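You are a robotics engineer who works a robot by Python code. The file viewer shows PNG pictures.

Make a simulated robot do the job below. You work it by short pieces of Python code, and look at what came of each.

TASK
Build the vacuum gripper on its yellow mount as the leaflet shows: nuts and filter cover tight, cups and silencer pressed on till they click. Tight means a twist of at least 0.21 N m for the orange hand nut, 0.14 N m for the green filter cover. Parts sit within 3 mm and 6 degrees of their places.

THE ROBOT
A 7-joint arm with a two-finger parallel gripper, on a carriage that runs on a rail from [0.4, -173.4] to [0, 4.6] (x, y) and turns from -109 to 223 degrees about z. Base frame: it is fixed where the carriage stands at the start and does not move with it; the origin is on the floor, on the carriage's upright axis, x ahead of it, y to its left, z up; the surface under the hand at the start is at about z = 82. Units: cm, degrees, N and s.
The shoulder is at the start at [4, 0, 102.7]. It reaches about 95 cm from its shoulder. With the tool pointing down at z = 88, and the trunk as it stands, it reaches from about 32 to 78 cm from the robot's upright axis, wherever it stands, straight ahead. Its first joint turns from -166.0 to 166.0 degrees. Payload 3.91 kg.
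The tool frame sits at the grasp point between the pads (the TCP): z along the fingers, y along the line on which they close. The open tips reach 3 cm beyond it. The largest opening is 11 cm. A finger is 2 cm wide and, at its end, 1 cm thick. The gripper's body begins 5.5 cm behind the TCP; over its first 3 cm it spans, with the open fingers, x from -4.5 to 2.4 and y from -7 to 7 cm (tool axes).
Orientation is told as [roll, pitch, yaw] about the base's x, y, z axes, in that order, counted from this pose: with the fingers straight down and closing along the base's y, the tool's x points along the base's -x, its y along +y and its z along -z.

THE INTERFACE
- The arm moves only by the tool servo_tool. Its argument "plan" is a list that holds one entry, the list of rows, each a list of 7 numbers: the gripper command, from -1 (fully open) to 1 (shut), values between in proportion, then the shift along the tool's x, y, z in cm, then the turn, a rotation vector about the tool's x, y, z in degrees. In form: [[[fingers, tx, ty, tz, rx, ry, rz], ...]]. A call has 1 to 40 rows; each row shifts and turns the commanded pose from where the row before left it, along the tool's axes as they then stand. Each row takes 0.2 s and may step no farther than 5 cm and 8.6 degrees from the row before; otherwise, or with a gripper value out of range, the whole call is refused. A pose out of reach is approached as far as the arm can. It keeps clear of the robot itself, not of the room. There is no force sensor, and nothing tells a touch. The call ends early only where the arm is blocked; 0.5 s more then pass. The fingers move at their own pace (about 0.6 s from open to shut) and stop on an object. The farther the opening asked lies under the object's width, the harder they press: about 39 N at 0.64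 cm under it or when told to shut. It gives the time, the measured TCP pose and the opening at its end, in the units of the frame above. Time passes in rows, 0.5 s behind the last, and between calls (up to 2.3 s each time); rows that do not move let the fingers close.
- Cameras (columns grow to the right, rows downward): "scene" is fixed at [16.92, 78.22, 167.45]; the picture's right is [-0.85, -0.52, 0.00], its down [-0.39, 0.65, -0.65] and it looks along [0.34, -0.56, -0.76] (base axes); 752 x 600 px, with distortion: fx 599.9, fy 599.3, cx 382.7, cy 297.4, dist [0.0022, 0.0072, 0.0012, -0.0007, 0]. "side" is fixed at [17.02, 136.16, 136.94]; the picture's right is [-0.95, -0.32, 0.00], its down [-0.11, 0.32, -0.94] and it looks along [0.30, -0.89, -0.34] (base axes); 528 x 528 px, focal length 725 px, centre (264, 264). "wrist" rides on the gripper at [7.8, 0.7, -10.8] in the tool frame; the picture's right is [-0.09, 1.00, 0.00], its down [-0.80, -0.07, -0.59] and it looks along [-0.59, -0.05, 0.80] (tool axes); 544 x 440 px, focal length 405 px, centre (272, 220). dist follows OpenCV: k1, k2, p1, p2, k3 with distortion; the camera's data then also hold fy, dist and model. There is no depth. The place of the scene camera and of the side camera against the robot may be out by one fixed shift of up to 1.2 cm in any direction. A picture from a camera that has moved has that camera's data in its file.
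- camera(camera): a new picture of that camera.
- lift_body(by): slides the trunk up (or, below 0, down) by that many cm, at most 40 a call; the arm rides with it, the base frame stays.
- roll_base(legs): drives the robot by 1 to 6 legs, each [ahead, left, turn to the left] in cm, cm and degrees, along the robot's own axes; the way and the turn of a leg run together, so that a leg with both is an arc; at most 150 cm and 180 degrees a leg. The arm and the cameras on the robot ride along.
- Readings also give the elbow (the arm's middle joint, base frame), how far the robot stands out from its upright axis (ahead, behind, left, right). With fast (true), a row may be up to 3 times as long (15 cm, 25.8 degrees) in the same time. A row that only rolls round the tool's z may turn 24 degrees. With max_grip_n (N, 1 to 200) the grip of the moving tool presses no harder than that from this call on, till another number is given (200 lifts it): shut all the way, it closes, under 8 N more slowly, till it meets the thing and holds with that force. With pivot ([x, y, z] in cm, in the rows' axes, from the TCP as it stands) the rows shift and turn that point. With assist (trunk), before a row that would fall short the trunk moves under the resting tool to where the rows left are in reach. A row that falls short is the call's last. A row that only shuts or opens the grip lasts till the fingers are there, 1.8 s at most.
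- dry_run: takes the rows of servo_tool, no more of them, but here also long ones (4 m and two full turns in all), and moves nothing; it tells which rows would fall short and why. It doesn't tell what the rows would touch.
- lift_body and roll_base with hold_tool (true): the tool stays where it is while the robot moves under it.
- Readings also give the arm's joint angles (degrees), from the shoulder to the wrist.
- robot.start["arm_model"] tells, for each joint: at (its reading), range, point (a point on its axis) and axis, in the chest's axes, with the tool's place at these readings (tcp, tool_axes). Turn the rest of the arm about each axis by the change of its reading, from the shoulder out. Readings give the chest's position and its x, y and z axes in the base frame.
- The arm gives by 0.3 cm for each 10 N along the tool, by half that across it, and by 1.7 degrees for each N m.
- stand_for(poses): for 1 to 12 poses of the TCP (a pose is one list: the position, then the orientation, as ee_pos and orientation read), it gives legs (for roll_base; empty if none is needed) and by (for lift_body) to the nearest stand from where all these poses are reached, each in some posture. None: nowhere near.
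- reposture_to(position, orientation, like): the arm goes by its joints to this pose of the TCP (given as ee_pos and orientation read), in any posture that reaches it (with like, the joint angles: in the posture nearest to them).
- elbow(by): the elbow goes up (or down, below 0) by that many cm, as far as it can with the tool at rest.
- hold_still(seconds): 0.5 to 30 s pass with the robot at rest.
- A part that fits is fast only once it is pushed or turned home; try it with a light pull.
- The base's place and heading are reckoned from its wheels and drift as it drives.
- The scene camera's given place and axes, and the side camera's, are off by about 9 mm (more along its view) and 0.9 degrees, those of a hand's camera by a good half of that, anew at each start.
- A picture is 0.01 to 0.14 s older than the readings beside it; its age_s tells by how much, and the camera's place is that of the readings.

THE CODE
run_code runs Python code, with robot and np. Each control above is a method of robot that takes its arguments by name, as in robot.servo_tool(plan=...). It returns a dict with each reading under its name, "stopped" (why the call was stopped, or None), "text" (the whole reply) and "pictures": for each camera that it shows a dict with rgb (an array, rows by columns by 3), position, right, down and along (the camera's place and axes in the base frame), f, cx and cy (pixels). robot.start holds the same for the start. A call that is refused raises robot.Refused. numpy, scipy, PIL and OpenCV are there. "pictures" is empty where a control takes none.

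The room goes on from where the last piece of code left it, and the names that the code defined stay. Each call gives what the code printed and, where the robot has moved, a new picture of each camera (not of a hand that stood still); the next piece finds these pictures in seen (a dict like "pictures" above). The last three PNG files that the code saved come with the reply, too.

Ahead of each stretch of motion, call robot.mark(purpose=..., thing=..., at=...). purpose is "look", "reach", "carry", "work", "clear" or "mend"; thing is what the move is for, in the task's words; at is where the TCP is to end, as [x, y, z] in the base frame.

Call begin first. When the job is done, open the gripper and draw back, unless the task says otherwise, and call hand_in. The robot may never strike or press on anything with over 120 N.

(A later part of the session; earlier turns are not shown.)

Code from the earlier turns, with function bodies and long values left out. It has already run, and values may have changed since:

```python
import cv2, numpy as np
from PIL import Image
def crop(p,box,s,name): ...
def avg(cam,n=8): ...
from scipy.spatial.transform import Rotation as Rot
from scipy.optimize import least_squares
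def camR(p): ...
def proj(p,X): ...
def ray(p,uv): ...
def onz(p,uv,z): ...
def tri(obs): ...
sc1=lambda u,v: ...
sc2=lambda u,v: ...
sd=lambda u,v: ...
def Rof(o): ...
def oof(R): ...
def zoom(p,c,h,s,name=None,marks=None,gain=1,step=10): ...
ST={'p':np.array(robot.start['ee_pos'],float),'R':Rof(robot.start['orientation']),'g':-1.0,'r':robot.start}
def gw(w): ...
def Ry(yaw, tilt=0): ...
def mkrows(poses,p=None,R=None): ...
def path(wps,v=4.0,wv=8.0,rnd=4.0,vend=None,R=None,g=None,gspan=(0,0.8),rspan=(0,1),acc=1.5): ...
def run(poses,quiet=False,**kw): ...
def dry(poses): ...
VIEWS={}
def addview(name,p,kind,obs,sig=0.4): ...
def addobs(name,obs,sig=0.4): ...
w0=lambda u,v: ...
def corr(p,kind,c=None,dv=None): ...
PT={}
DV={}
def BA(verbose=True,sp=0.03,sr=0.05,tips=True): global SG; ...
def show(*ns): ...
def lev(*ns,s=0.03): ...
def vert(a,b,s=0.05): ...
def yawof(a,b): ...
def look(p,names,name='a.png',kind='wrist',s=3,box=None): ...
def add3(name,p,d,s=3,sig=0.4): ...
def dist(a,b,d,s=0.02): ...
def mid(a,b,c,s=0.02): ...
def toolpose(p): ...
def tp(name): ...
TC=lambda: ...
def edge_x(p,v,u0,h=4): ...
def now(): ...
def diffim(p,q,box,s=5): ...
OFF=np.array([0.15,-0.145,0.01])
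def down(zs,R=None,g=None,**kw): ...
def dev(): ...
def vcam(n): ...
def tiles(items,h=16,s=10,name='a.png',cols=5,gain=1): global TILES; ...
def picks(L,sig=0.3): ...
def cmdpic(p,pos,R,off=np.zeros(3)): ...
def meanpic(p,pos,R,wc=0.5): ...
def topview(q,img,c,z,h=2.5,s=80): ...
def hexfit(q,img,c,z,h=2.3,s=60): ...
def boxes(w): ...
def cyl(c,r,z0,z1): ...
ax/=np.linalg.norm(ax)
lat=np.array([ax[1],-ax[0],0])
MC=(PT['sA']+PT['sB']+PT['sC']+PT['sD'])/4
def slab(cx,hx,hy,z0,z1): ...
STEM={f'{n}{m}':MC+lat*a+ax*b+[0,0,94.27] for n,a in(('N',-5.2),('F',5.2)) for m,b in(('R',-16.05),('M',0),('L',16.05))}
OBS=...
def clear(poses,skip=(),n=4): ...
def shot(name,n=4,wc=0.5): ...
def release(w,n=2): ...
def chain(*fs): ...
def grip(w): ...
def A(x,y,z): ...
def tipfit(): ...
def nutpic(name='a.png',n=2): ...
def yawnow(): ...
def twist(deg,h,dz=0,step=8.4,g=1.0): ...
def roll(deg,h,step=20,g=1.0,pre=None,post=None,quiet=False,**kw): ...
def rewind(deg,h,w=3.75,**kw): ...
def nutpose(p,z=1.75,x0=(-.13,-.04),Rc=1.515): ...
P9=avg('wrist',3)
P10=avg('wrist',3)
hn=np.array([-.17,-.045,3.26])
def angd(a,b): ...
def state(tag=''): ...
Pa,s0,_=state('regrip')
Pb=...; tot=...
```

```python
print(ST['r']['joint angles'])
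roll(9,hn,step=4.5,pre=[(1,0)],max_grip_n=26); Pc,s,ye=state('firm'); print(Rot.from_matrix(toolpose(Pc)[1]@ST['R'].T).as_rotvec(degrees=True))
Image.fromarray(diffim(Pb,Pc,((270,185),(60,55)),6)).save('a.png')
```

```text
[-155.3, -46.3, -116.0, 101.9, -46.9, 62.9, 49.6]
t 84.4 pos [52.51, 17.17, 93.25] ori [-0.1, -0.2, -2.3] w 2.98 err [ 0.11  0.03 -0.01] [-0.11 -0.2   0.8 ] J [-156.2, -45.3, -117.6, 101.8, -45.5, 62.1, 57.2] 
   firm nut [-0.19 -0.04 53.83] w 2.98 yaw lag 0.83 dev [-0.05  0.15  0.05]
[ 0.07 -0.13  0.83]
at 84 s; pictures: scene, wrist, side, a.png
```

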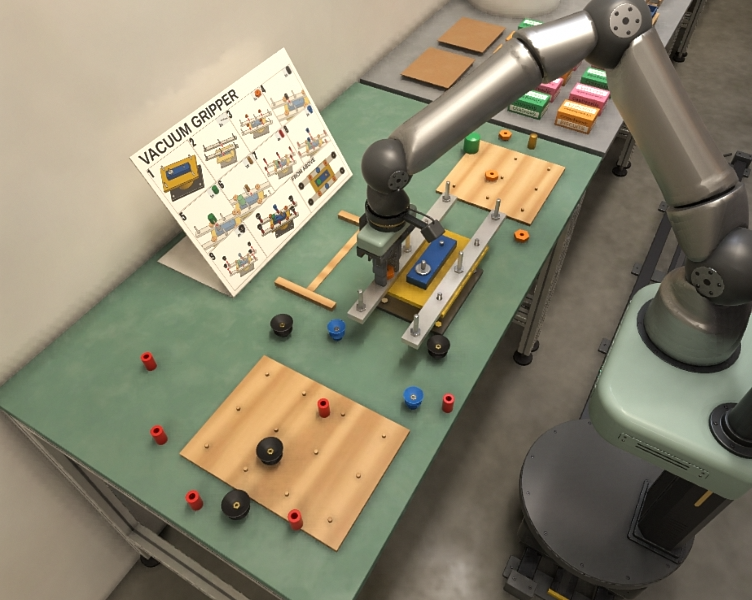

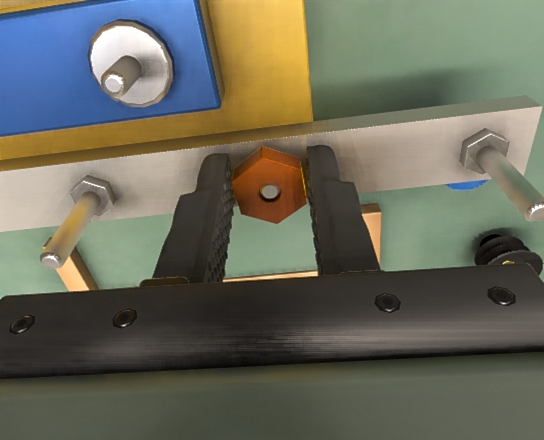

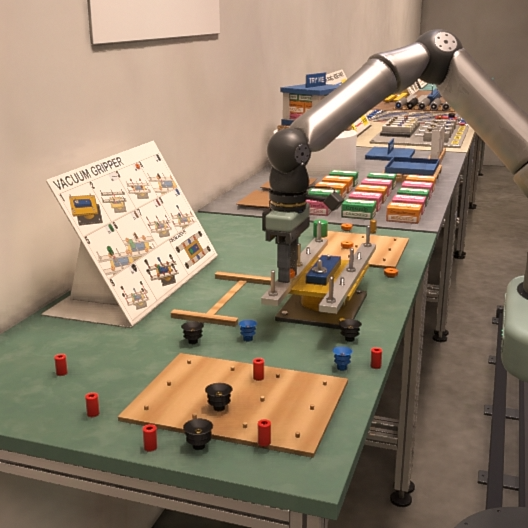

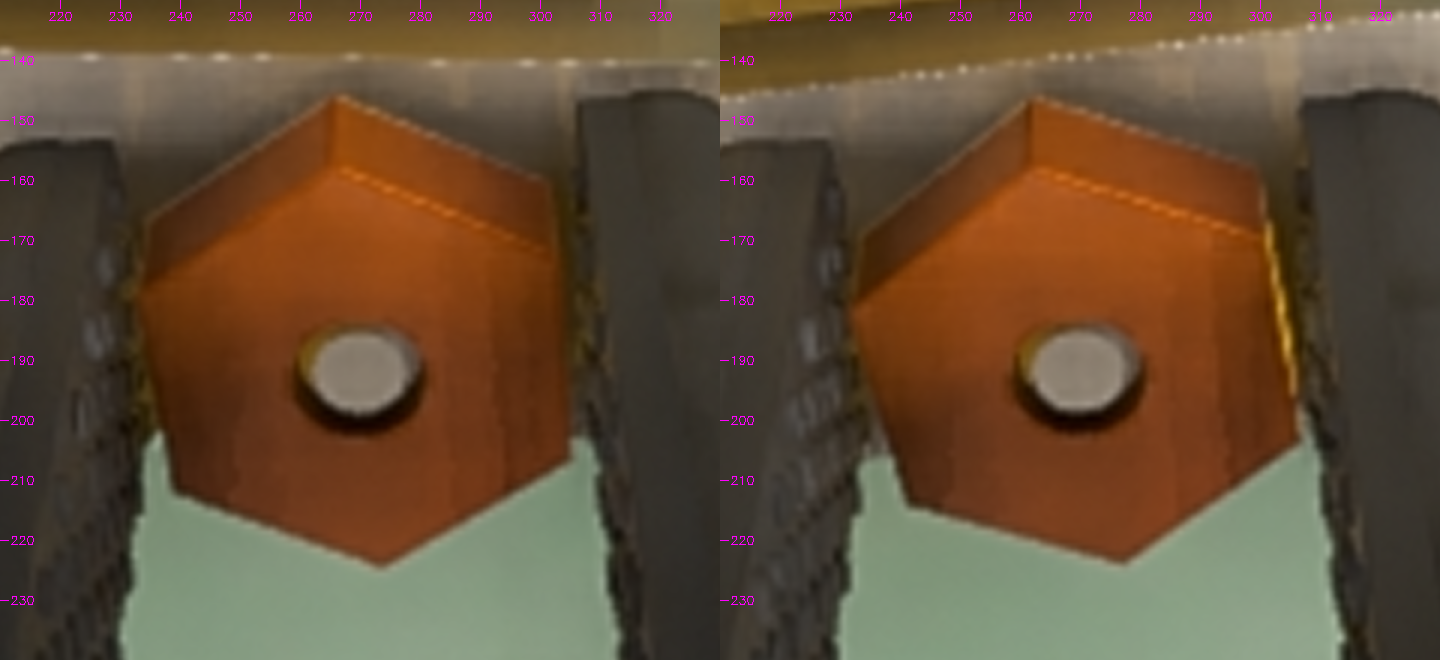

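```python
def rebuild():
    global ax,lat,MC
    ax=(PT['sA']+PT['sB']-PT['sC']-PT['sD']); ax[2]=0; ax/=np.linalg.norm(ax); lat=np.array([ax[1],-ax[0],0]); MC=(PT['sA']+PT['sB']+PT['sC']+PT['sD'])/4; MC[2]=0
    OBS.update({'barN':slab(-5.2,1.5,17.5,88.8,90),'barF':slab(5.2,1.5,17.5,88.8,90),'plate':slab(0,7,9.5,87.8,88.8),'block':slab(0,2,6.2,88.8,90.8),'spin':cyl(PT['spin'],.4,90.8,92.85)})
    for k in STEM: OBS[k]=cyl(PT[k],.4,90,94.45)
rebuild(); OBS['n1']=cyl(PT['sA'],1.55,90,91.4)
robot.mark(purpose='clear',thing='orange hand nut',at=[52.8,17.1,99.5])
run(release(3.9,1),quiet=True); state('released')
def pick_nut(k,yaw,via=(),ztop=99.5):
    c=PT[k]; p=ST['p']
    pl=chain(lambda:path([[p[0],p[1],ztop]]+list(via)+[A(c[0],c[1],ztop-2.5 if k=='n4' else 93),A(c[0],c[1],c[2]+1.87)],R=Ry(yaw),g=gw(4.4),gspan=(.2,.5),rspan=(.1,.72),rnd=[2.5]+[5]*len(via)+[3]),lambda:grip(3.0))
    print(len(pl),clear(pl[3:],skip=[k])); dry(pl)
    robot.mark(purpose='reach',thing='orange hand nut',at=[c[0],c[1],c[2]+1.87])
    run(pl,max_grip_n=26); dev(); Q=shot(k+'g'); a,b=toolpose(Q); zt=a[2]-c[2]; s=nutpose(Q,zt,(0,-.04)); print('zt',zt,'nut',s)
    zoom(Q,(270,185),(70,55),7,'a.png',marks=proj(TC(),[s[0],s[1],zt]),gain=1.5); return np.array([s[0],s[1],zt+1.4]),s
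hn,s0=pick_nut('n4',72)
```

```text
released nut [-0.15  0.08 53.38] w 3.87 yaw lag -0.11 dev [-0.11 -0.01  0.05]
19 [('NR', (0.25, 1)), ('barN', (1.21, 5)), ('FM', (1.86, 1)), ('NM', (2.48, 0))]
every row is in reach
t 89.8 pos [37.65, -11.87, 85.01] ori [0.0, 0.0, 71.7] w 2.9 err [ 0.   -0.   -0.18] [ 0.   0.  -0.3] J [-98.4, -58.9, -101.1, 134.1, -72.9, 61.5, -26.8] chest 102.67  
  at [ 37.74 -12.    85.07] dev [-0.06  0.01 -0.13] rot [-0.01  0.17 -0.26]
zt 1.8067364814434228 nut [ 0.03 -0.04  3.21]
at 90 s; pictures: scene, wrist, side, a.png
```

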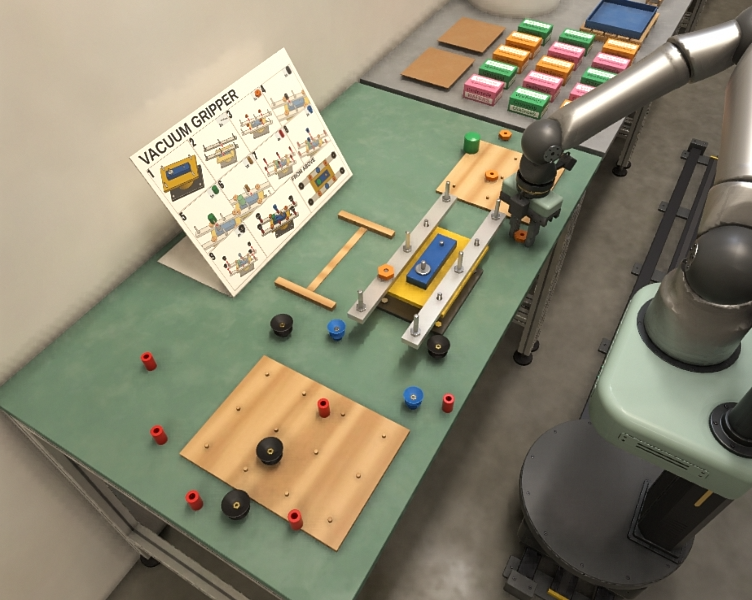

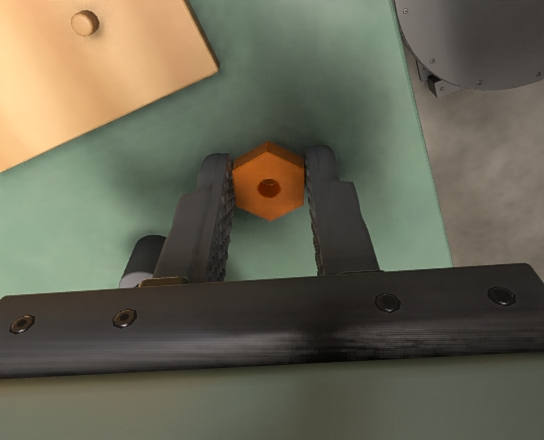

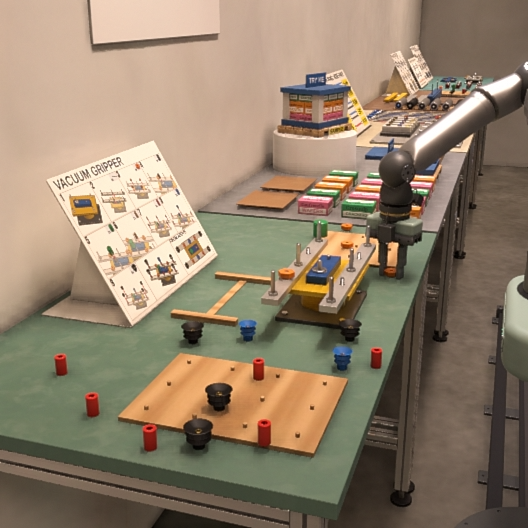

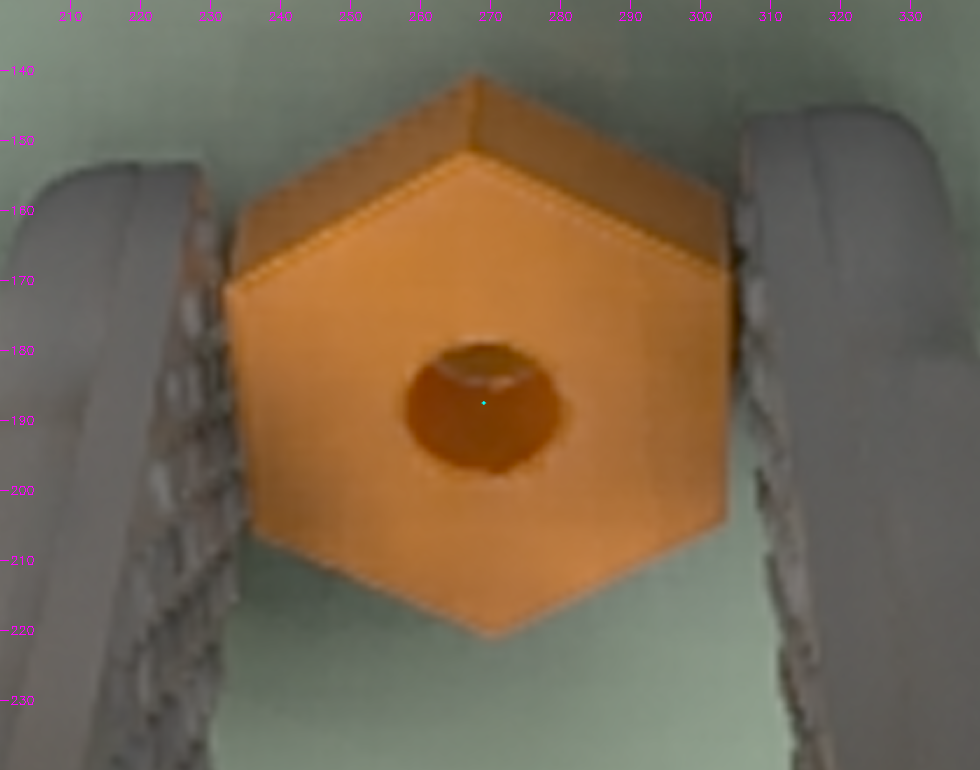

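```python
def safe(pl,skip=(),m=0.7,i0=0):
    # also test half-way poses
    q=[]
    for (p0,R0_,g0),(p1,R1,g1) in zip(pl[i0:-1],pl[i0+1:]): q+=[(p0,R0_,g0),((p0+p1)/2,R0_@Rot.from_rotvec(.5*Rot.from_matrix(R0_.T@R1).as_rotvec()).as_matrix(),(g0+g1)/2)]
    c=clear(q+[pl[-1]],skip); t=robot.dry_run(plan=[mkrows(pl[:40])])['text']; print(len(pl),'rows',c,t)
    assert c[0][1][0]>=m,'too near'; assert t.startswith('every row is in reach'),'reach'
def hover(name,tgt,h,yaw,wps,gap=4.3,rnd=4,skip=(),tilt=0,rspan=(.12,.95),m=.7,**kw):
    R=Ry(yaw,tilt); T=PT[tgt]+[0,0,gap]-R@h-OFF
    pl=path(list(wps)+[T],R=R,rnd=rnd,rspan=rspan,vend=.4); safe(pl,skip,m)
    run(pl,**kw); dev(); Q=shot(name); addview(name,Q,'wrist',{}); return Q
def visible(name,ks):
    out=[]
    for k in ks:
        u,v=proj(vcam(name),PT[k])[0]
        if 6<u<538 and 6<v<292-u*30/544: out.append((name,k))
    return out
LM=['sA','sB','sC','sD','nip','spin']+list(STEM)
hn=np.r_[onz(TC(),(269.1,188.2),1.81)[:2],3.24]; print(hn)
robot.mark(purpose='carry',thing='orange hand nut',at=[42.4,2,93.8])
p=ST['p']; Q=hover('N4h','sC',hn,170,[[p[0],p[1],100.3]],rnd=3.5,skip=['n4'],rspan=(.35,.98))
tiles(visible('N4h',LM))
```

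```text
[-0.   -0.05  3.24]
17 rows [('NR', (1.83, 5)), ('barN', (2.45, 5)), ('fil', (3.54, 3)), ('NM', (5.06, 1))] every row is in reach
t 93.7 pos [42.28, 2.03, 98.77] ori [-0.3, 0.2, 169.8] w 2.9 err [ 0.06 -0.1  -0.12] [ 0.26 -0.25 -0.2 ] J [-117.5, -65.5, -76.1, 123.5, -62.3, 87.1, -106.4] chest 102.64  
  at [42.31  1.95 99.01] dev [-0.06 -0.03  0.11] rot [ 0.06 -0.27 -0.19]
at 94 s; pictures: scene, wrist, side, a.png
```

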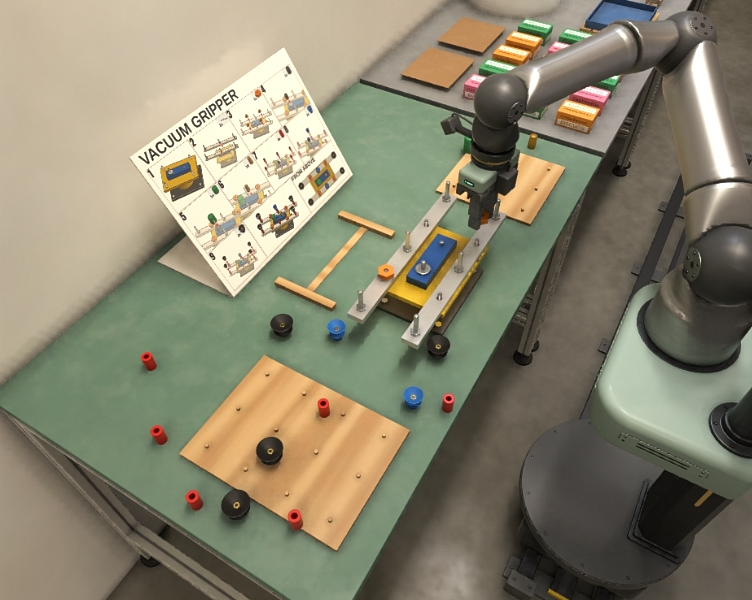

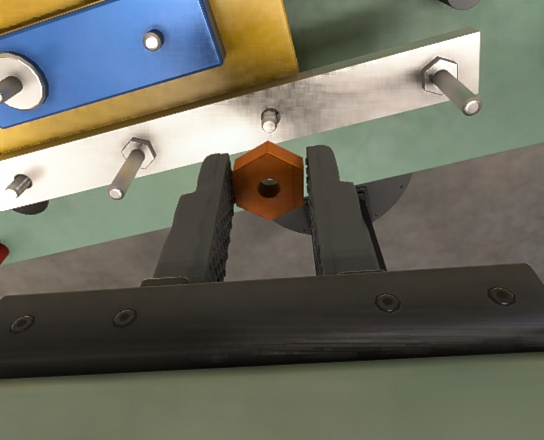

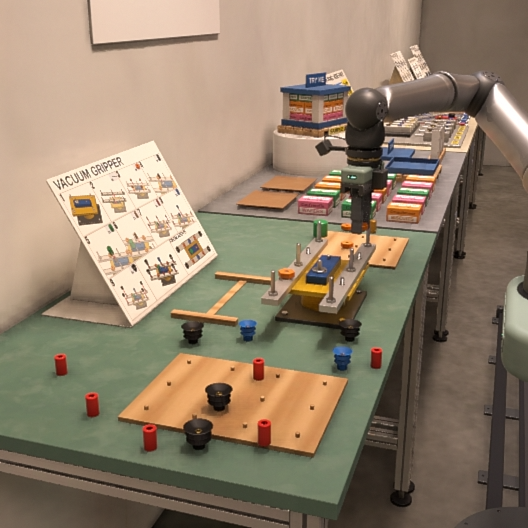

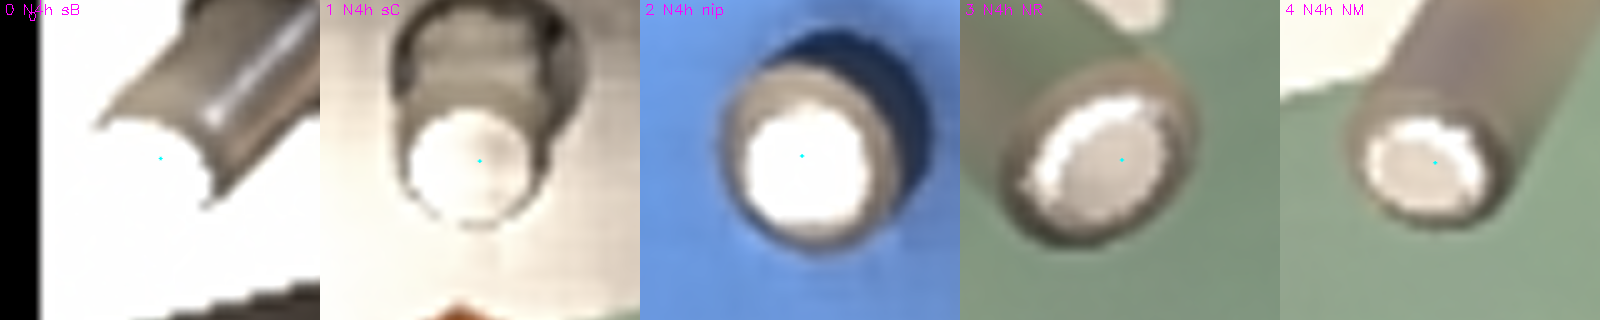

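```python
def fitview(name,sp=.07,sr=.1):
    p,kind,ob=VIEWS[name]; ks=[k for k in ob if k in PT]; X=np.array([PT[k] for k in ks]); U=np.array([ob[k][0] for k in ks]); sg=np.array([ob[k][1] for k in ks])[:,None]
    f=lambda x:np.r_[((proj(corr(p,kind,dv=x),X)-U)/sg).ravel(),x[:3]/sp,x[3:]/sr]
    s=least_squares(f,np.zeros(6),loss='soft_l1',f_scale=1.5); DV[name]=s.x; print('dv',s.x,'res',dict(zip(ks,np.round(proj(corr(p,kind,dv=s.x),X)-U,1).tolist())))
def delta(name,tgt,h):
    a,b=tp(name); d=PT[tgt]-(a+b@h)
    # the target's own picture point counts most
    if tgt in VIEWS[name][2]: d=onz(vcam(name),VIEWS[name][2][tgt][0],PT[tgt][2])-(a+b@h)
    print('delta',d); return d
def seton(d,depth=.55,v=2):
    p=ST['p']+d
    pl=path([p+[0,0,min(2.5,-d[2]*.6)],p+[0,0,.35]],v=v,rnd=1)+[(p+[0,0,-z],ST['R'],1) for z in np.linspace(-.12,depth,max(2,int(round((depth+.12)/.22))+1))]
    run(pl); return dev(),p
def yawof_st(): return oof(ST['R'])[2]
def strokes(h,first,delta0,n=3):
    roll(first,h,step=21,pre=[(1,.3),(1,.25)],quiet=True); P,s,ye=state(first); tot=first; dl=delta0
    for k in range(n):
        X=315-dl; rewind(X,h,quiet=True); w=ST['r']['width']; roll(X,h,step=22,pre=[(1,.06)],quiet=True); tot+=X
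        P,s,ye=state(tot); print('   grip w',w,ST['r']['joint angles']); dl=0
        if ye>.55 or ST['r']['stopped']: break
    return tot,P
picks([(471,168),(808,168),(1107,171),(1421,174),(148,173)],.4); fitview('N4h'); d=delta('N4h','sC',hn)
dv,p0=seton(d)
if dv[2]<.3:
    robot.mark(purpose='work',thing='orange hand nut',at=[42.4,2,93.3])
    tot,P=strokes(hn,275,10.7); zoom(P,(270,185),(70,55),7,'a.png')
```

```text
dv [ 0.02 -0.02 -0.01 -0.1  -0.04  0.02] res {'sC': [-0.1, 0.3], 'nip': [-1.6, -0.0], 'NR': [0.2, 0.0], 'NM': [0.4, -0.0], 'sB': [0.2, -0.4]}
delta [ 0.01  0.05 -4.33]
t 95.5 pos [42.31, 2.17, 93.84] ori [-0.3, 0.3, 169.8] w 2.91 err [ 0.07 -0.01 -0.16] [ 0.24 -0.35 -0.2 ] J [-118.0, -65.2, -83.7, 126.9, -66.6, 79.9, -105.5] chest 102.67  
  at [42.31  2.01 93.92] dev [-0.08 -0.03 -0.1 ] rot [ 0.02 -0.41 -0.2 ]
   275 nut [-0.07 -0.02 53.12] w 2.8 yaw lag 0.14 dev [-0.04  0.05  0.12]
   579.3 nut [-0.18 -0.04  0.16] w 2.91 yaw lag -0.24 dev [-0.17 -0.11 -0.08]
   grip w 2.94 [-134.0, -21.4, -123.5, 126.8, -26.0, 44.1, 133.2]
   894.3 nut [-0.14 -0.06 19.04] w 2.81 yaw lag -0.39 dev [-0.16 -0.05  0.02]
   grip w 2.91 [-133.7, -21.6, -123.1, 126.8, -26.4, 44.1, 133.8]
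   1209.3 nut [-0.11 -0.04 34.99] w 2.81 yaw lag -0.50 dev [-0.16 -0.04  0.03]
   grip w 2.81 [-134.1, -21.5, -123.6, 126.9, -26.1, 43.8, 133.6]
at 126 s; pictures: scene, wrist, side, a.png
```

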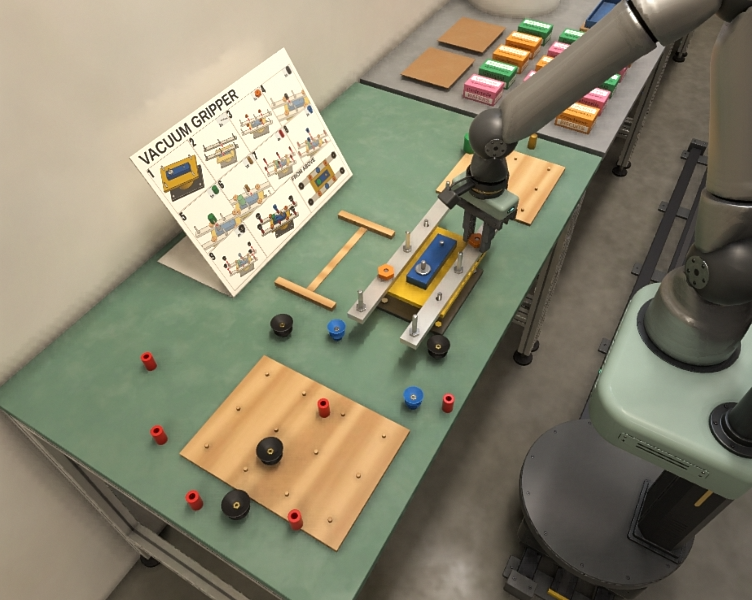

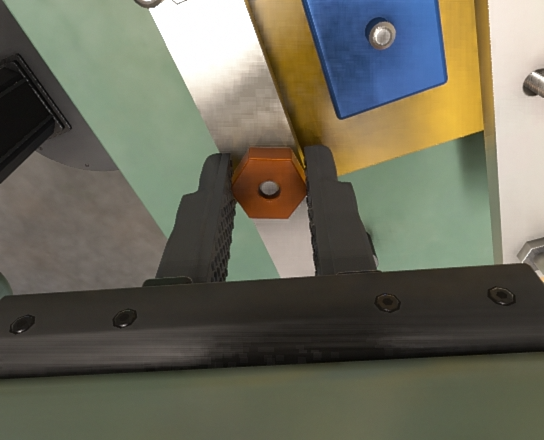

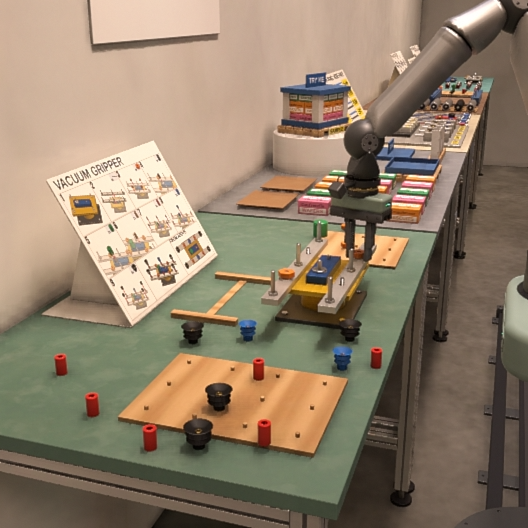

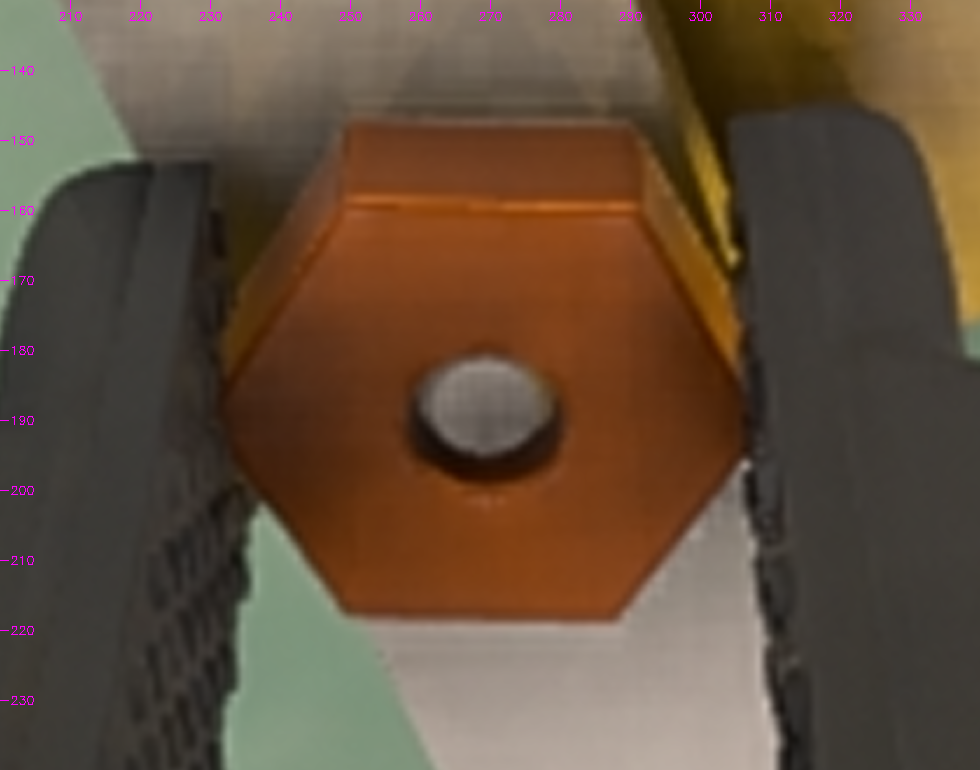

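```python
def flatoff(s,w): 
    return ((s[2]-7.5+7.5)%15-7.5) if w<2.86 else 0.
def finish(h,s,first,maxrun=325,step=22):
    X=315-flatoff(s,ST['r']['width']); rewind(X,h,quiet=True); P,s0,y0=state('regrip'); w0=ST['r']['width']; done=0; dg=first
    while done+dg<=maxrun:
        roll(dg,h,step=21 if dg>60 else 11,pre=[(1,.04)] if done==0 else None,quiet=True); done+=dg; P,s,ye=state(done); sl=-angd(s[2],s0[2]); w=ST['r']['width']
        if (sl>9 or sl<-15) and w>2.9 and ye>.45: print('tight; slip',sl); break
        dg=step if sl<4 else 10
    zoom(P,(270,185),(70,55),7,'a.png'); return s
s=finish(hn,nutpose(P),235)
```

```text
regrip nut [-0.   -0.01 55.69] w 2.83 yaw lag -0.01 dev [-0.05  0.08 -0.  ]
   235 nut [-0.01 -0.04 52.17] w 2.8 yaw lag -0.10 dev [-0.05  0.12  0.13]
   257 nut [-0.05 -0.02 52.78] w 2.8 yaw lag 0.47 dev [-0.15 -0.05  0.06]
   279 nut [ 0.02 -0.04 36.54] w 2.97 yaw lag 0.39 dev [-0.06 -0.05  0.  ]
   289 nut [-0.01 -0.05 27.55] w 3.01 yaw lag -0.08 dev [-0.12 -0.02  0.04]
   299 nut [ 0.01 -0.05 18.65] w 2.95 yaw lag -0.39 dev [-0.04  0.09  0.01]
   321 nut [ 0.01 -0.02 58.13] w 2.94 yaw lag 0.44 dev [-0.01 -0.06  0.07]
at 138 s; pictures: scene, wrist, side, a.png
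```

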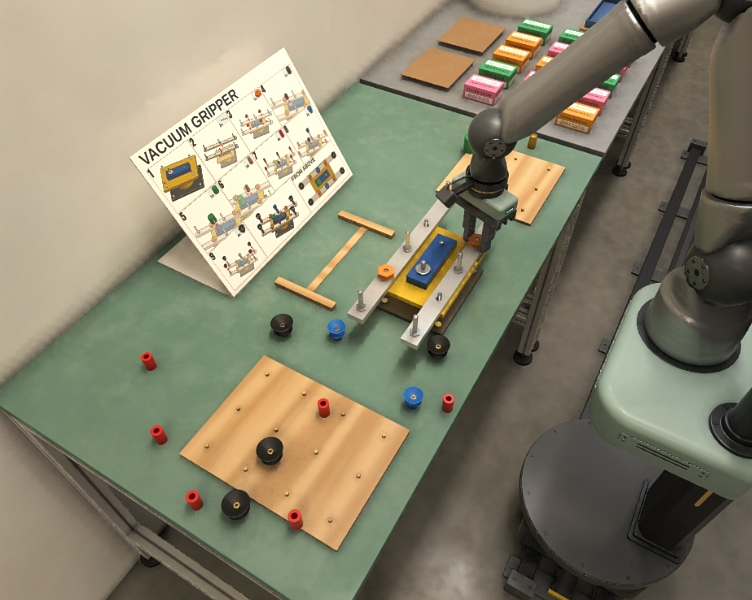

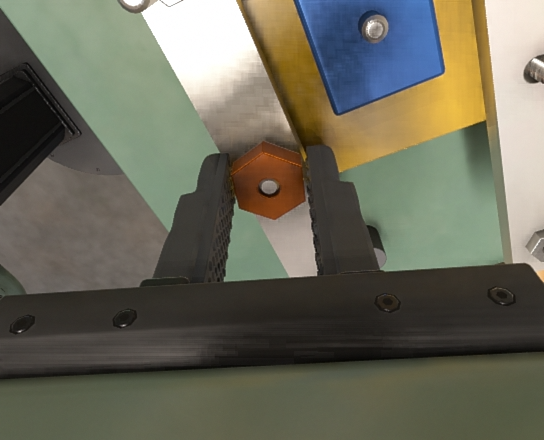

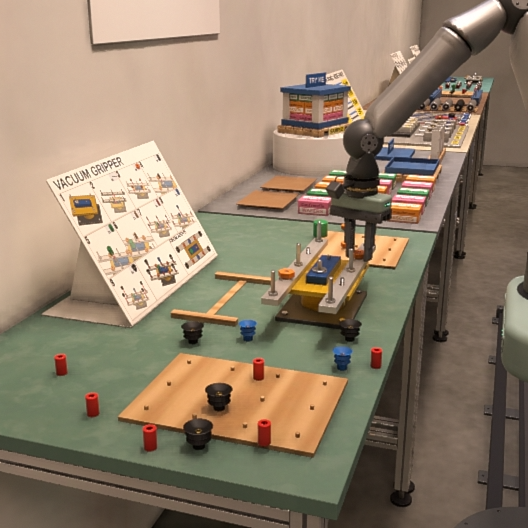

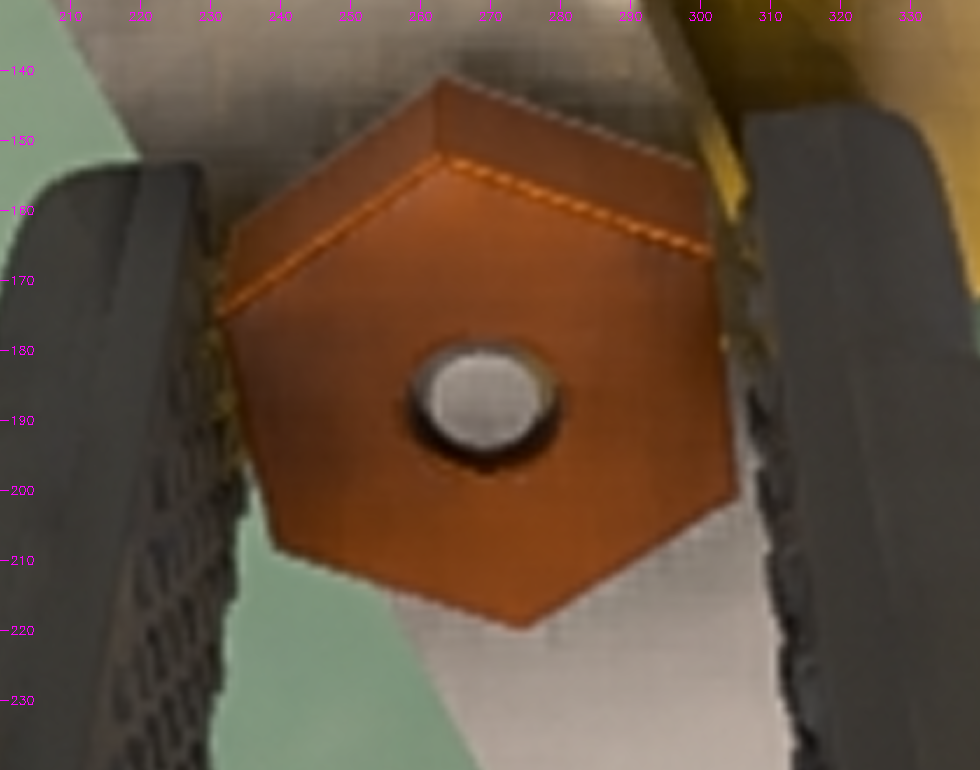

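```python
OBS['n4']=cyl(PT['sC'],1.55,90,91.4)
def pick_nut(k,yaw,wps,rnd,rspan=(.1,.85),skip=()):
    c=PT[k]
    pl=chain(lambda:path(list(wps)+[A(c[0],c[1],c[2]+1.87)],R=Ry(yaw),g=gw(4.4),gspan=(.2,.5),rspan=rspan,rnd=rnd),lambda:grip(3.0))
    safe(pl,[k]+list(skip),i0=2)
    robot.mark(purpose='reach',thing='orange hand nut',at=[c[0],c[1],c[2]+1.87])
    run(pl,max_grip_n=26); dev(); Q=shot(k+'g'); a,b=toolpose(Q); zt=a[2]-c[2]; s=nutpose(Q,zt,(0,-.04)); print('zt',zt,'nut',s)
    zoom(Q,(270,185),(70,55),7,'a.png',marks=proj(TC(),[s[0],s[1],zt]),gain=1.5); return np.array([s[0],s[1],zt+1.42]),s
robot.mark(purpose='clear',thing='orange hand nut',at=[42.4,2,99.5])
run(release(3.9,1),quiet=True); state('released')
p=ST['p']; c=PT['n2']
hn,s0=pick_nut('n2',67,[[p[0],p[1],99.8],[47,-12,99.5],A(c[0],c[1],94)],[2.5,5,4],skip=['n4'])
```

```text
released nut [-0.05 -0.13 57.25] w 3.91 yaw lag 0.03 dev [0.04 0.13 0.03]
30 rows [('NR', (2.18, 1)), ('FR', (4.34, 0)), ('block', (5.1, 0)), ('barN', (5.79, 1))] every row is in reach
t 145.9 pos [50.47, -25.92, 85.74] ori [-0.1, 0.0, 66.9] w 2.94 err [-0.09  0.04 -0.11] [-0.04 -0.09 -0.1 ] J [-105.0, -66.5, -106.7, 100.1, -68.5, 70.8, -48.9] chest 102.62  
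  at [ 50.48 -25.99  85.87] dev [-0.23  0.12  0.02] rot [-0.11  0.04 -0.07]
zt 1.878662365073339 nut [-0.01 -0.03  2.17]
at 146 s; pictures: scene, wrist, side, a.png
```

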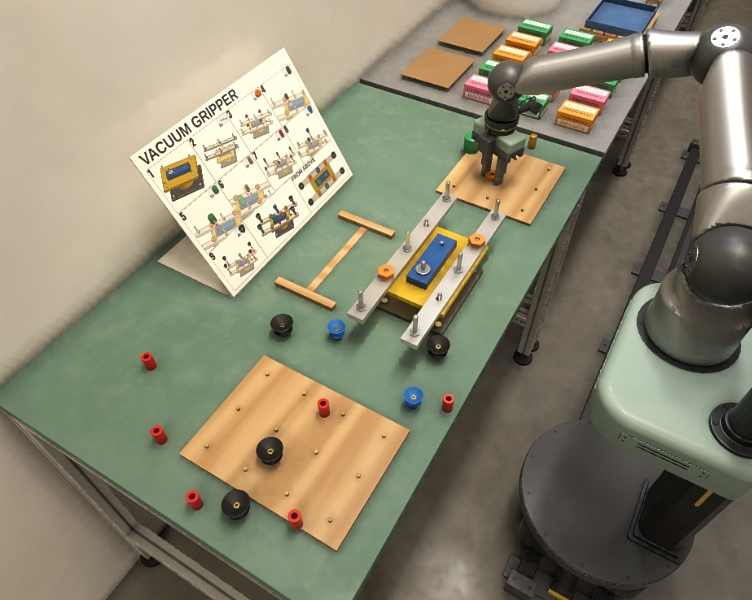

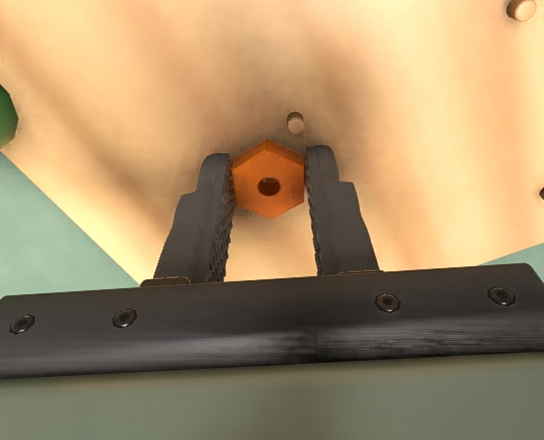

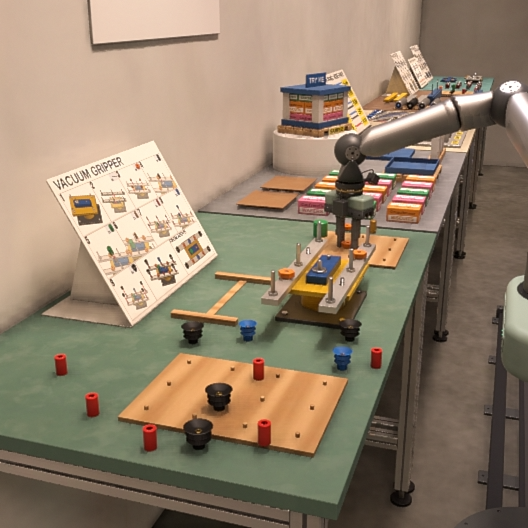

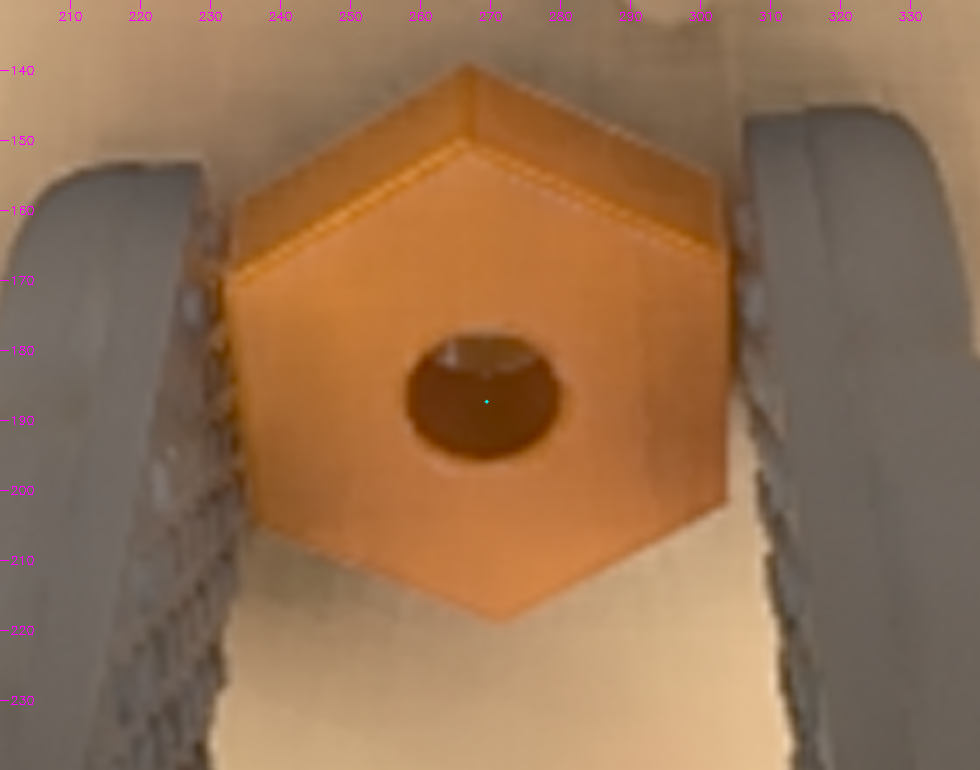

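```python
hn=np.r_[onz(TC(),(269.0,186.6),1.88)[:2],3.28]; print(hn)
robot.mark(purpose='carry',thing='orange hand nut',at=[52.8,2.1,93.8])
p=ST['p']; Q=hover('N2h','sD',hn,170,[[p[0],p[1],94],[52,-14,100]],rnd=[4,6],skip=['n2'],rspan=(.12,.97))
tiles(visible('N2h',LM))
```

```text
[ 0.03 -0.05  3.28]
17 rows [('FR', (1.88, 0)), ('FM', (5.1, 1)), ('block', (5.56, 1)), ('barF', (5.9, 0))] every row is in reach
t 149.7 pos [52.57, 2.17, 98.54] ori [0.0, 0.0, 170.1] w 2.94 err [-0.03 -0.   -0.36] [0.  0.  0.1] J [-128.3, -65.3, -85.4, 104.5, -65.1, 88.1, -116.8] chest 102.55  
  at [52.64  1.86 98.69] dev [-0.11 -0.17 -0.22] rot [-0.09 -0.07  0.11]
at 150 s; pictures: scene, wrist, side, a.png
```

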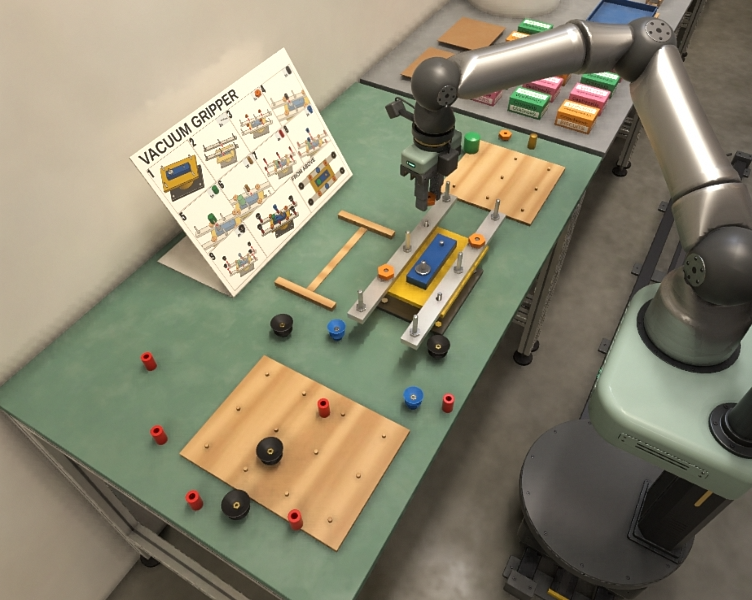

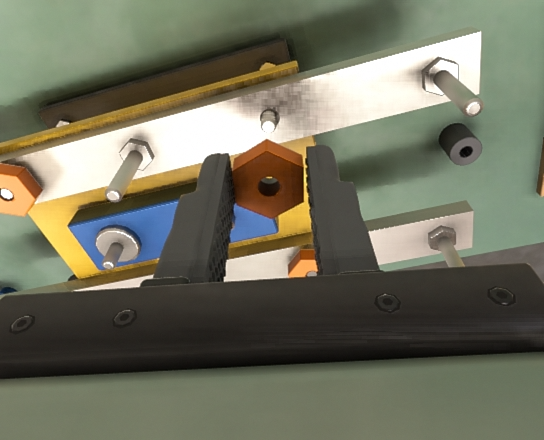

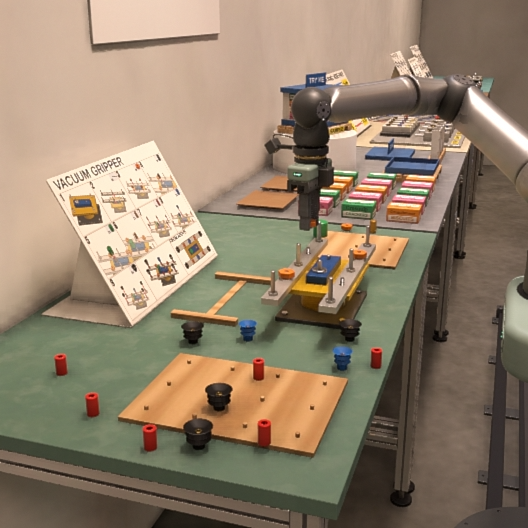

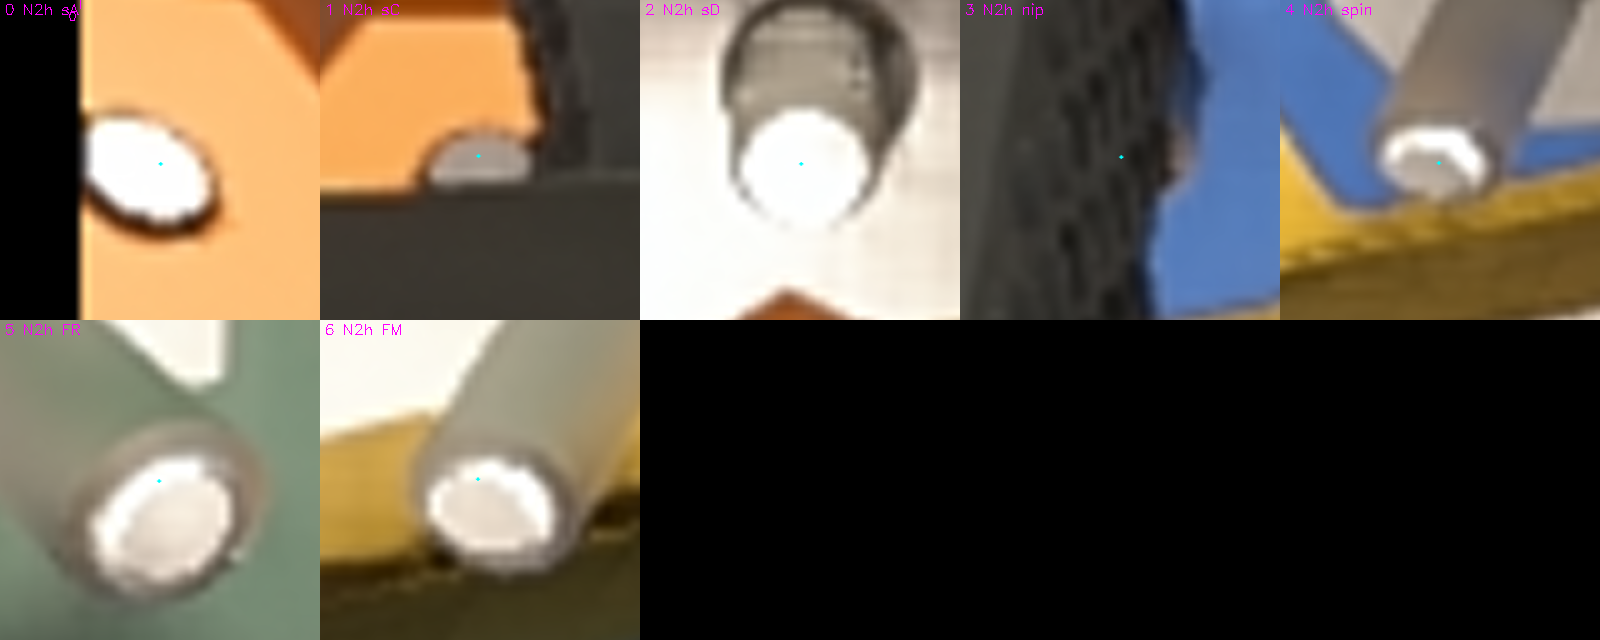

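```python
def shiftchk(p,q,c,h=14):
    c=np.round(c).astype(int); f=lambda im:im[c[1]-h:c[1]+h,c[0]-h:c[0]+h].astype(np.float32).mean(2)
    return cv2.phaseCorrelate(f(p['rgb']),f(q['rgb']))[0]
print(shiftchk(Q,seen['wrist'],proj(vcam('N2h'),PT['sD'])[0]))
def strokes(h,first,n=3):
    roll(first,h,step=21,pre=[(1,.3),(1,.25)],quiet=True); P,s,ye=state(first); tot=first
    for k in range(n):
        X=315-flatoff(s,ST['r']['width']); rewind(X,h,quiet=True); w=ST['r']['width']; roll(X,h,step=22,pre=[(1,.06)],quiet=True); tot+=X
        P,s,ye=state(round(tot)); print('   grip w',w,ST['r']['joint angles'])
        if ye>.55 or ST['r']['stopped']: break
    return tot,P,s
def finish(h,s,first,maxrun=328):
    X=315-flatoff(s,ST['r']['width']); rewind(X,h,quiet=True); P,s0,y0=state('regrip'); done=0; dg=first; prev=s0[2]; slip=0
    while done+dg<=maxrun:
        roll(dg,h,step=21 if dg>60 else 8,pre=[(1,.04)] if done==0 else None,quiet=True); done+=dg; P,s,ye=state(done); w=ST['r']['width']
        if done>first: slip+=-angd(s[2],prev)
        prev=s[2]
        if slip>8 and w>2.9: print('tight; slip',slip); break
        dg=20 if slip<4 else 10
    zoom(P,(270,185),(70,55),7,'a.png'); return s
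picks([(805,169),(1430,172),(148,170)],.4); fitview('N2h'); d=delta('N2h','sD',hn)
dv,p0=seton(d)
if dv[2]<.3:
    robot.mark(purpose='work',thing='orange hand nut',at=[52.8,2.1,93.3])
    tot,P,s=strokes(hn,280); zoom(P,(270,185),(70,55),7,'a.png')
```

```text
(-0.02844276631581444, 0.0663091898404069)
dv [-0.02  0.02 -0.1  -0.02 -0.02  0.05] res {'sD': [-0.3, -0.0], 'spin': [0.2, 0.0], 'sA': [0.1, -0.0]}
delta [ 0.06  0.06 -4.09]
t 151.5 pos [52.64, 2.19, 94.25] ori [0.0, 0.0, 170.1] w 2.94 err [-0.02 -0.05 -0.01] [0.  0.  0.1] J [-128.8, -68.7, -89.1, 106.8, -69.2, 84.8, -115.2] chest 102.77  
  at [52.79  2.16 94.4 ] dev [-0.02  0.07  0.13] rot [-0.09 -0.02 -0.05]
   280 nut [-0.06 -0.01 54.56] w 2.81 yaw lag 0.09 dev [-0.15 -0.03  0.02]
   593 nut [-0.   -0.02  7.92] w 2.81 yaw lag -0.25 dev [-0.1  -0.05  0.  ]
   grip w 2.81 [-140.0, -38.1, -122.6, 107.0, -38.6, 56.9, 144.7]
   908 nut [ 0.06 -0.02 21.84] w 2.81 yaw lag -0.33 dev [-0.03 -0.05 -0.17]
   grip w 2.81 [-140.5, -37.9, -123.6, 107.1, -38.0, 56.5, 144.3]
   1223 nut [ 0.1  -0.04 37.4 ] w 2.78 yaw lag -0.08 dev [-0.14  0.04 -0.12]
   grip w 2.81 [-140.5, -37.5, -123.8, 107.1, -37.4, 56.1, 143.5]
at 180 s; pictures: scene, wrist, side, a.png
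```

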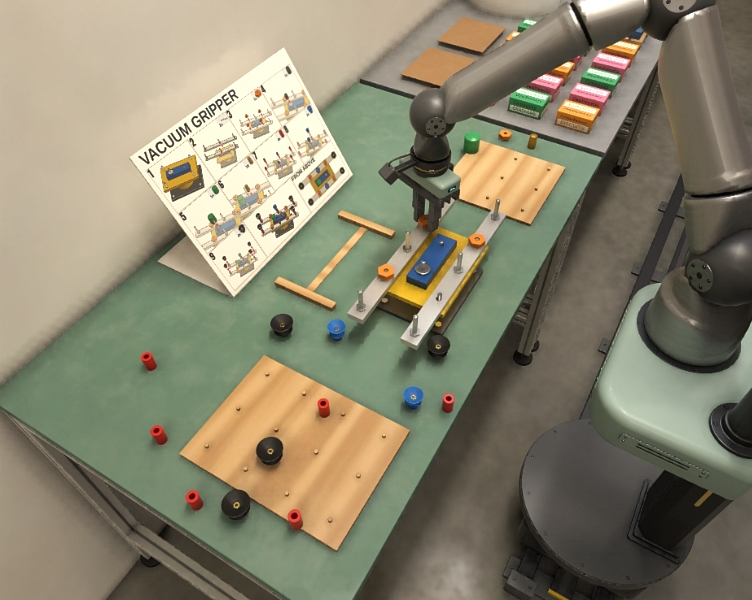

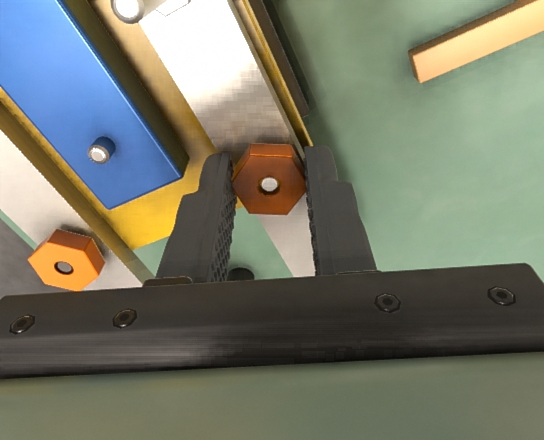

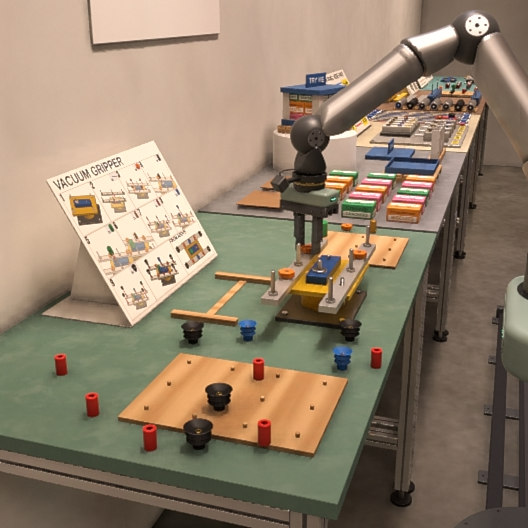

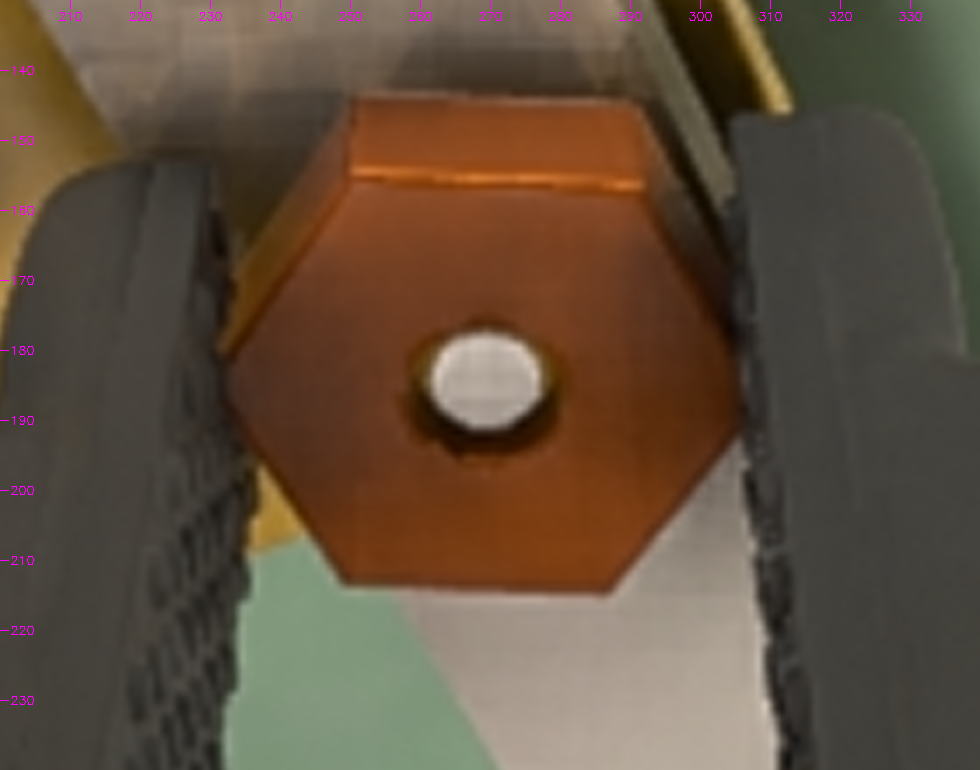

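```python
s=finish(hn,s,238)
```

```text
regrip nut [ 0.1  -0.01 53.06] w 2.82 yaw lag 0.24 dev [-0.01  0.07  0.04]
   238 nut [ 0.13 -0.03 52.16] w 2.82 yaw lag 0.24 dev [-0.17  0.01 -0.14]
   258 nut [ 0.17 -0.01 48.51] w 2.81 yaw lag 0.62 dev [-0.13 -0.2  -0.12]
   278 nut [ 0.19 -0.02 29.52] w 3.01 yaw lag 0.40 dev [-0.24 -0.03 -0.01]
tight; slip 22.646922732838732
at 191 s; pictures: scene, wrist, side, a.png
```

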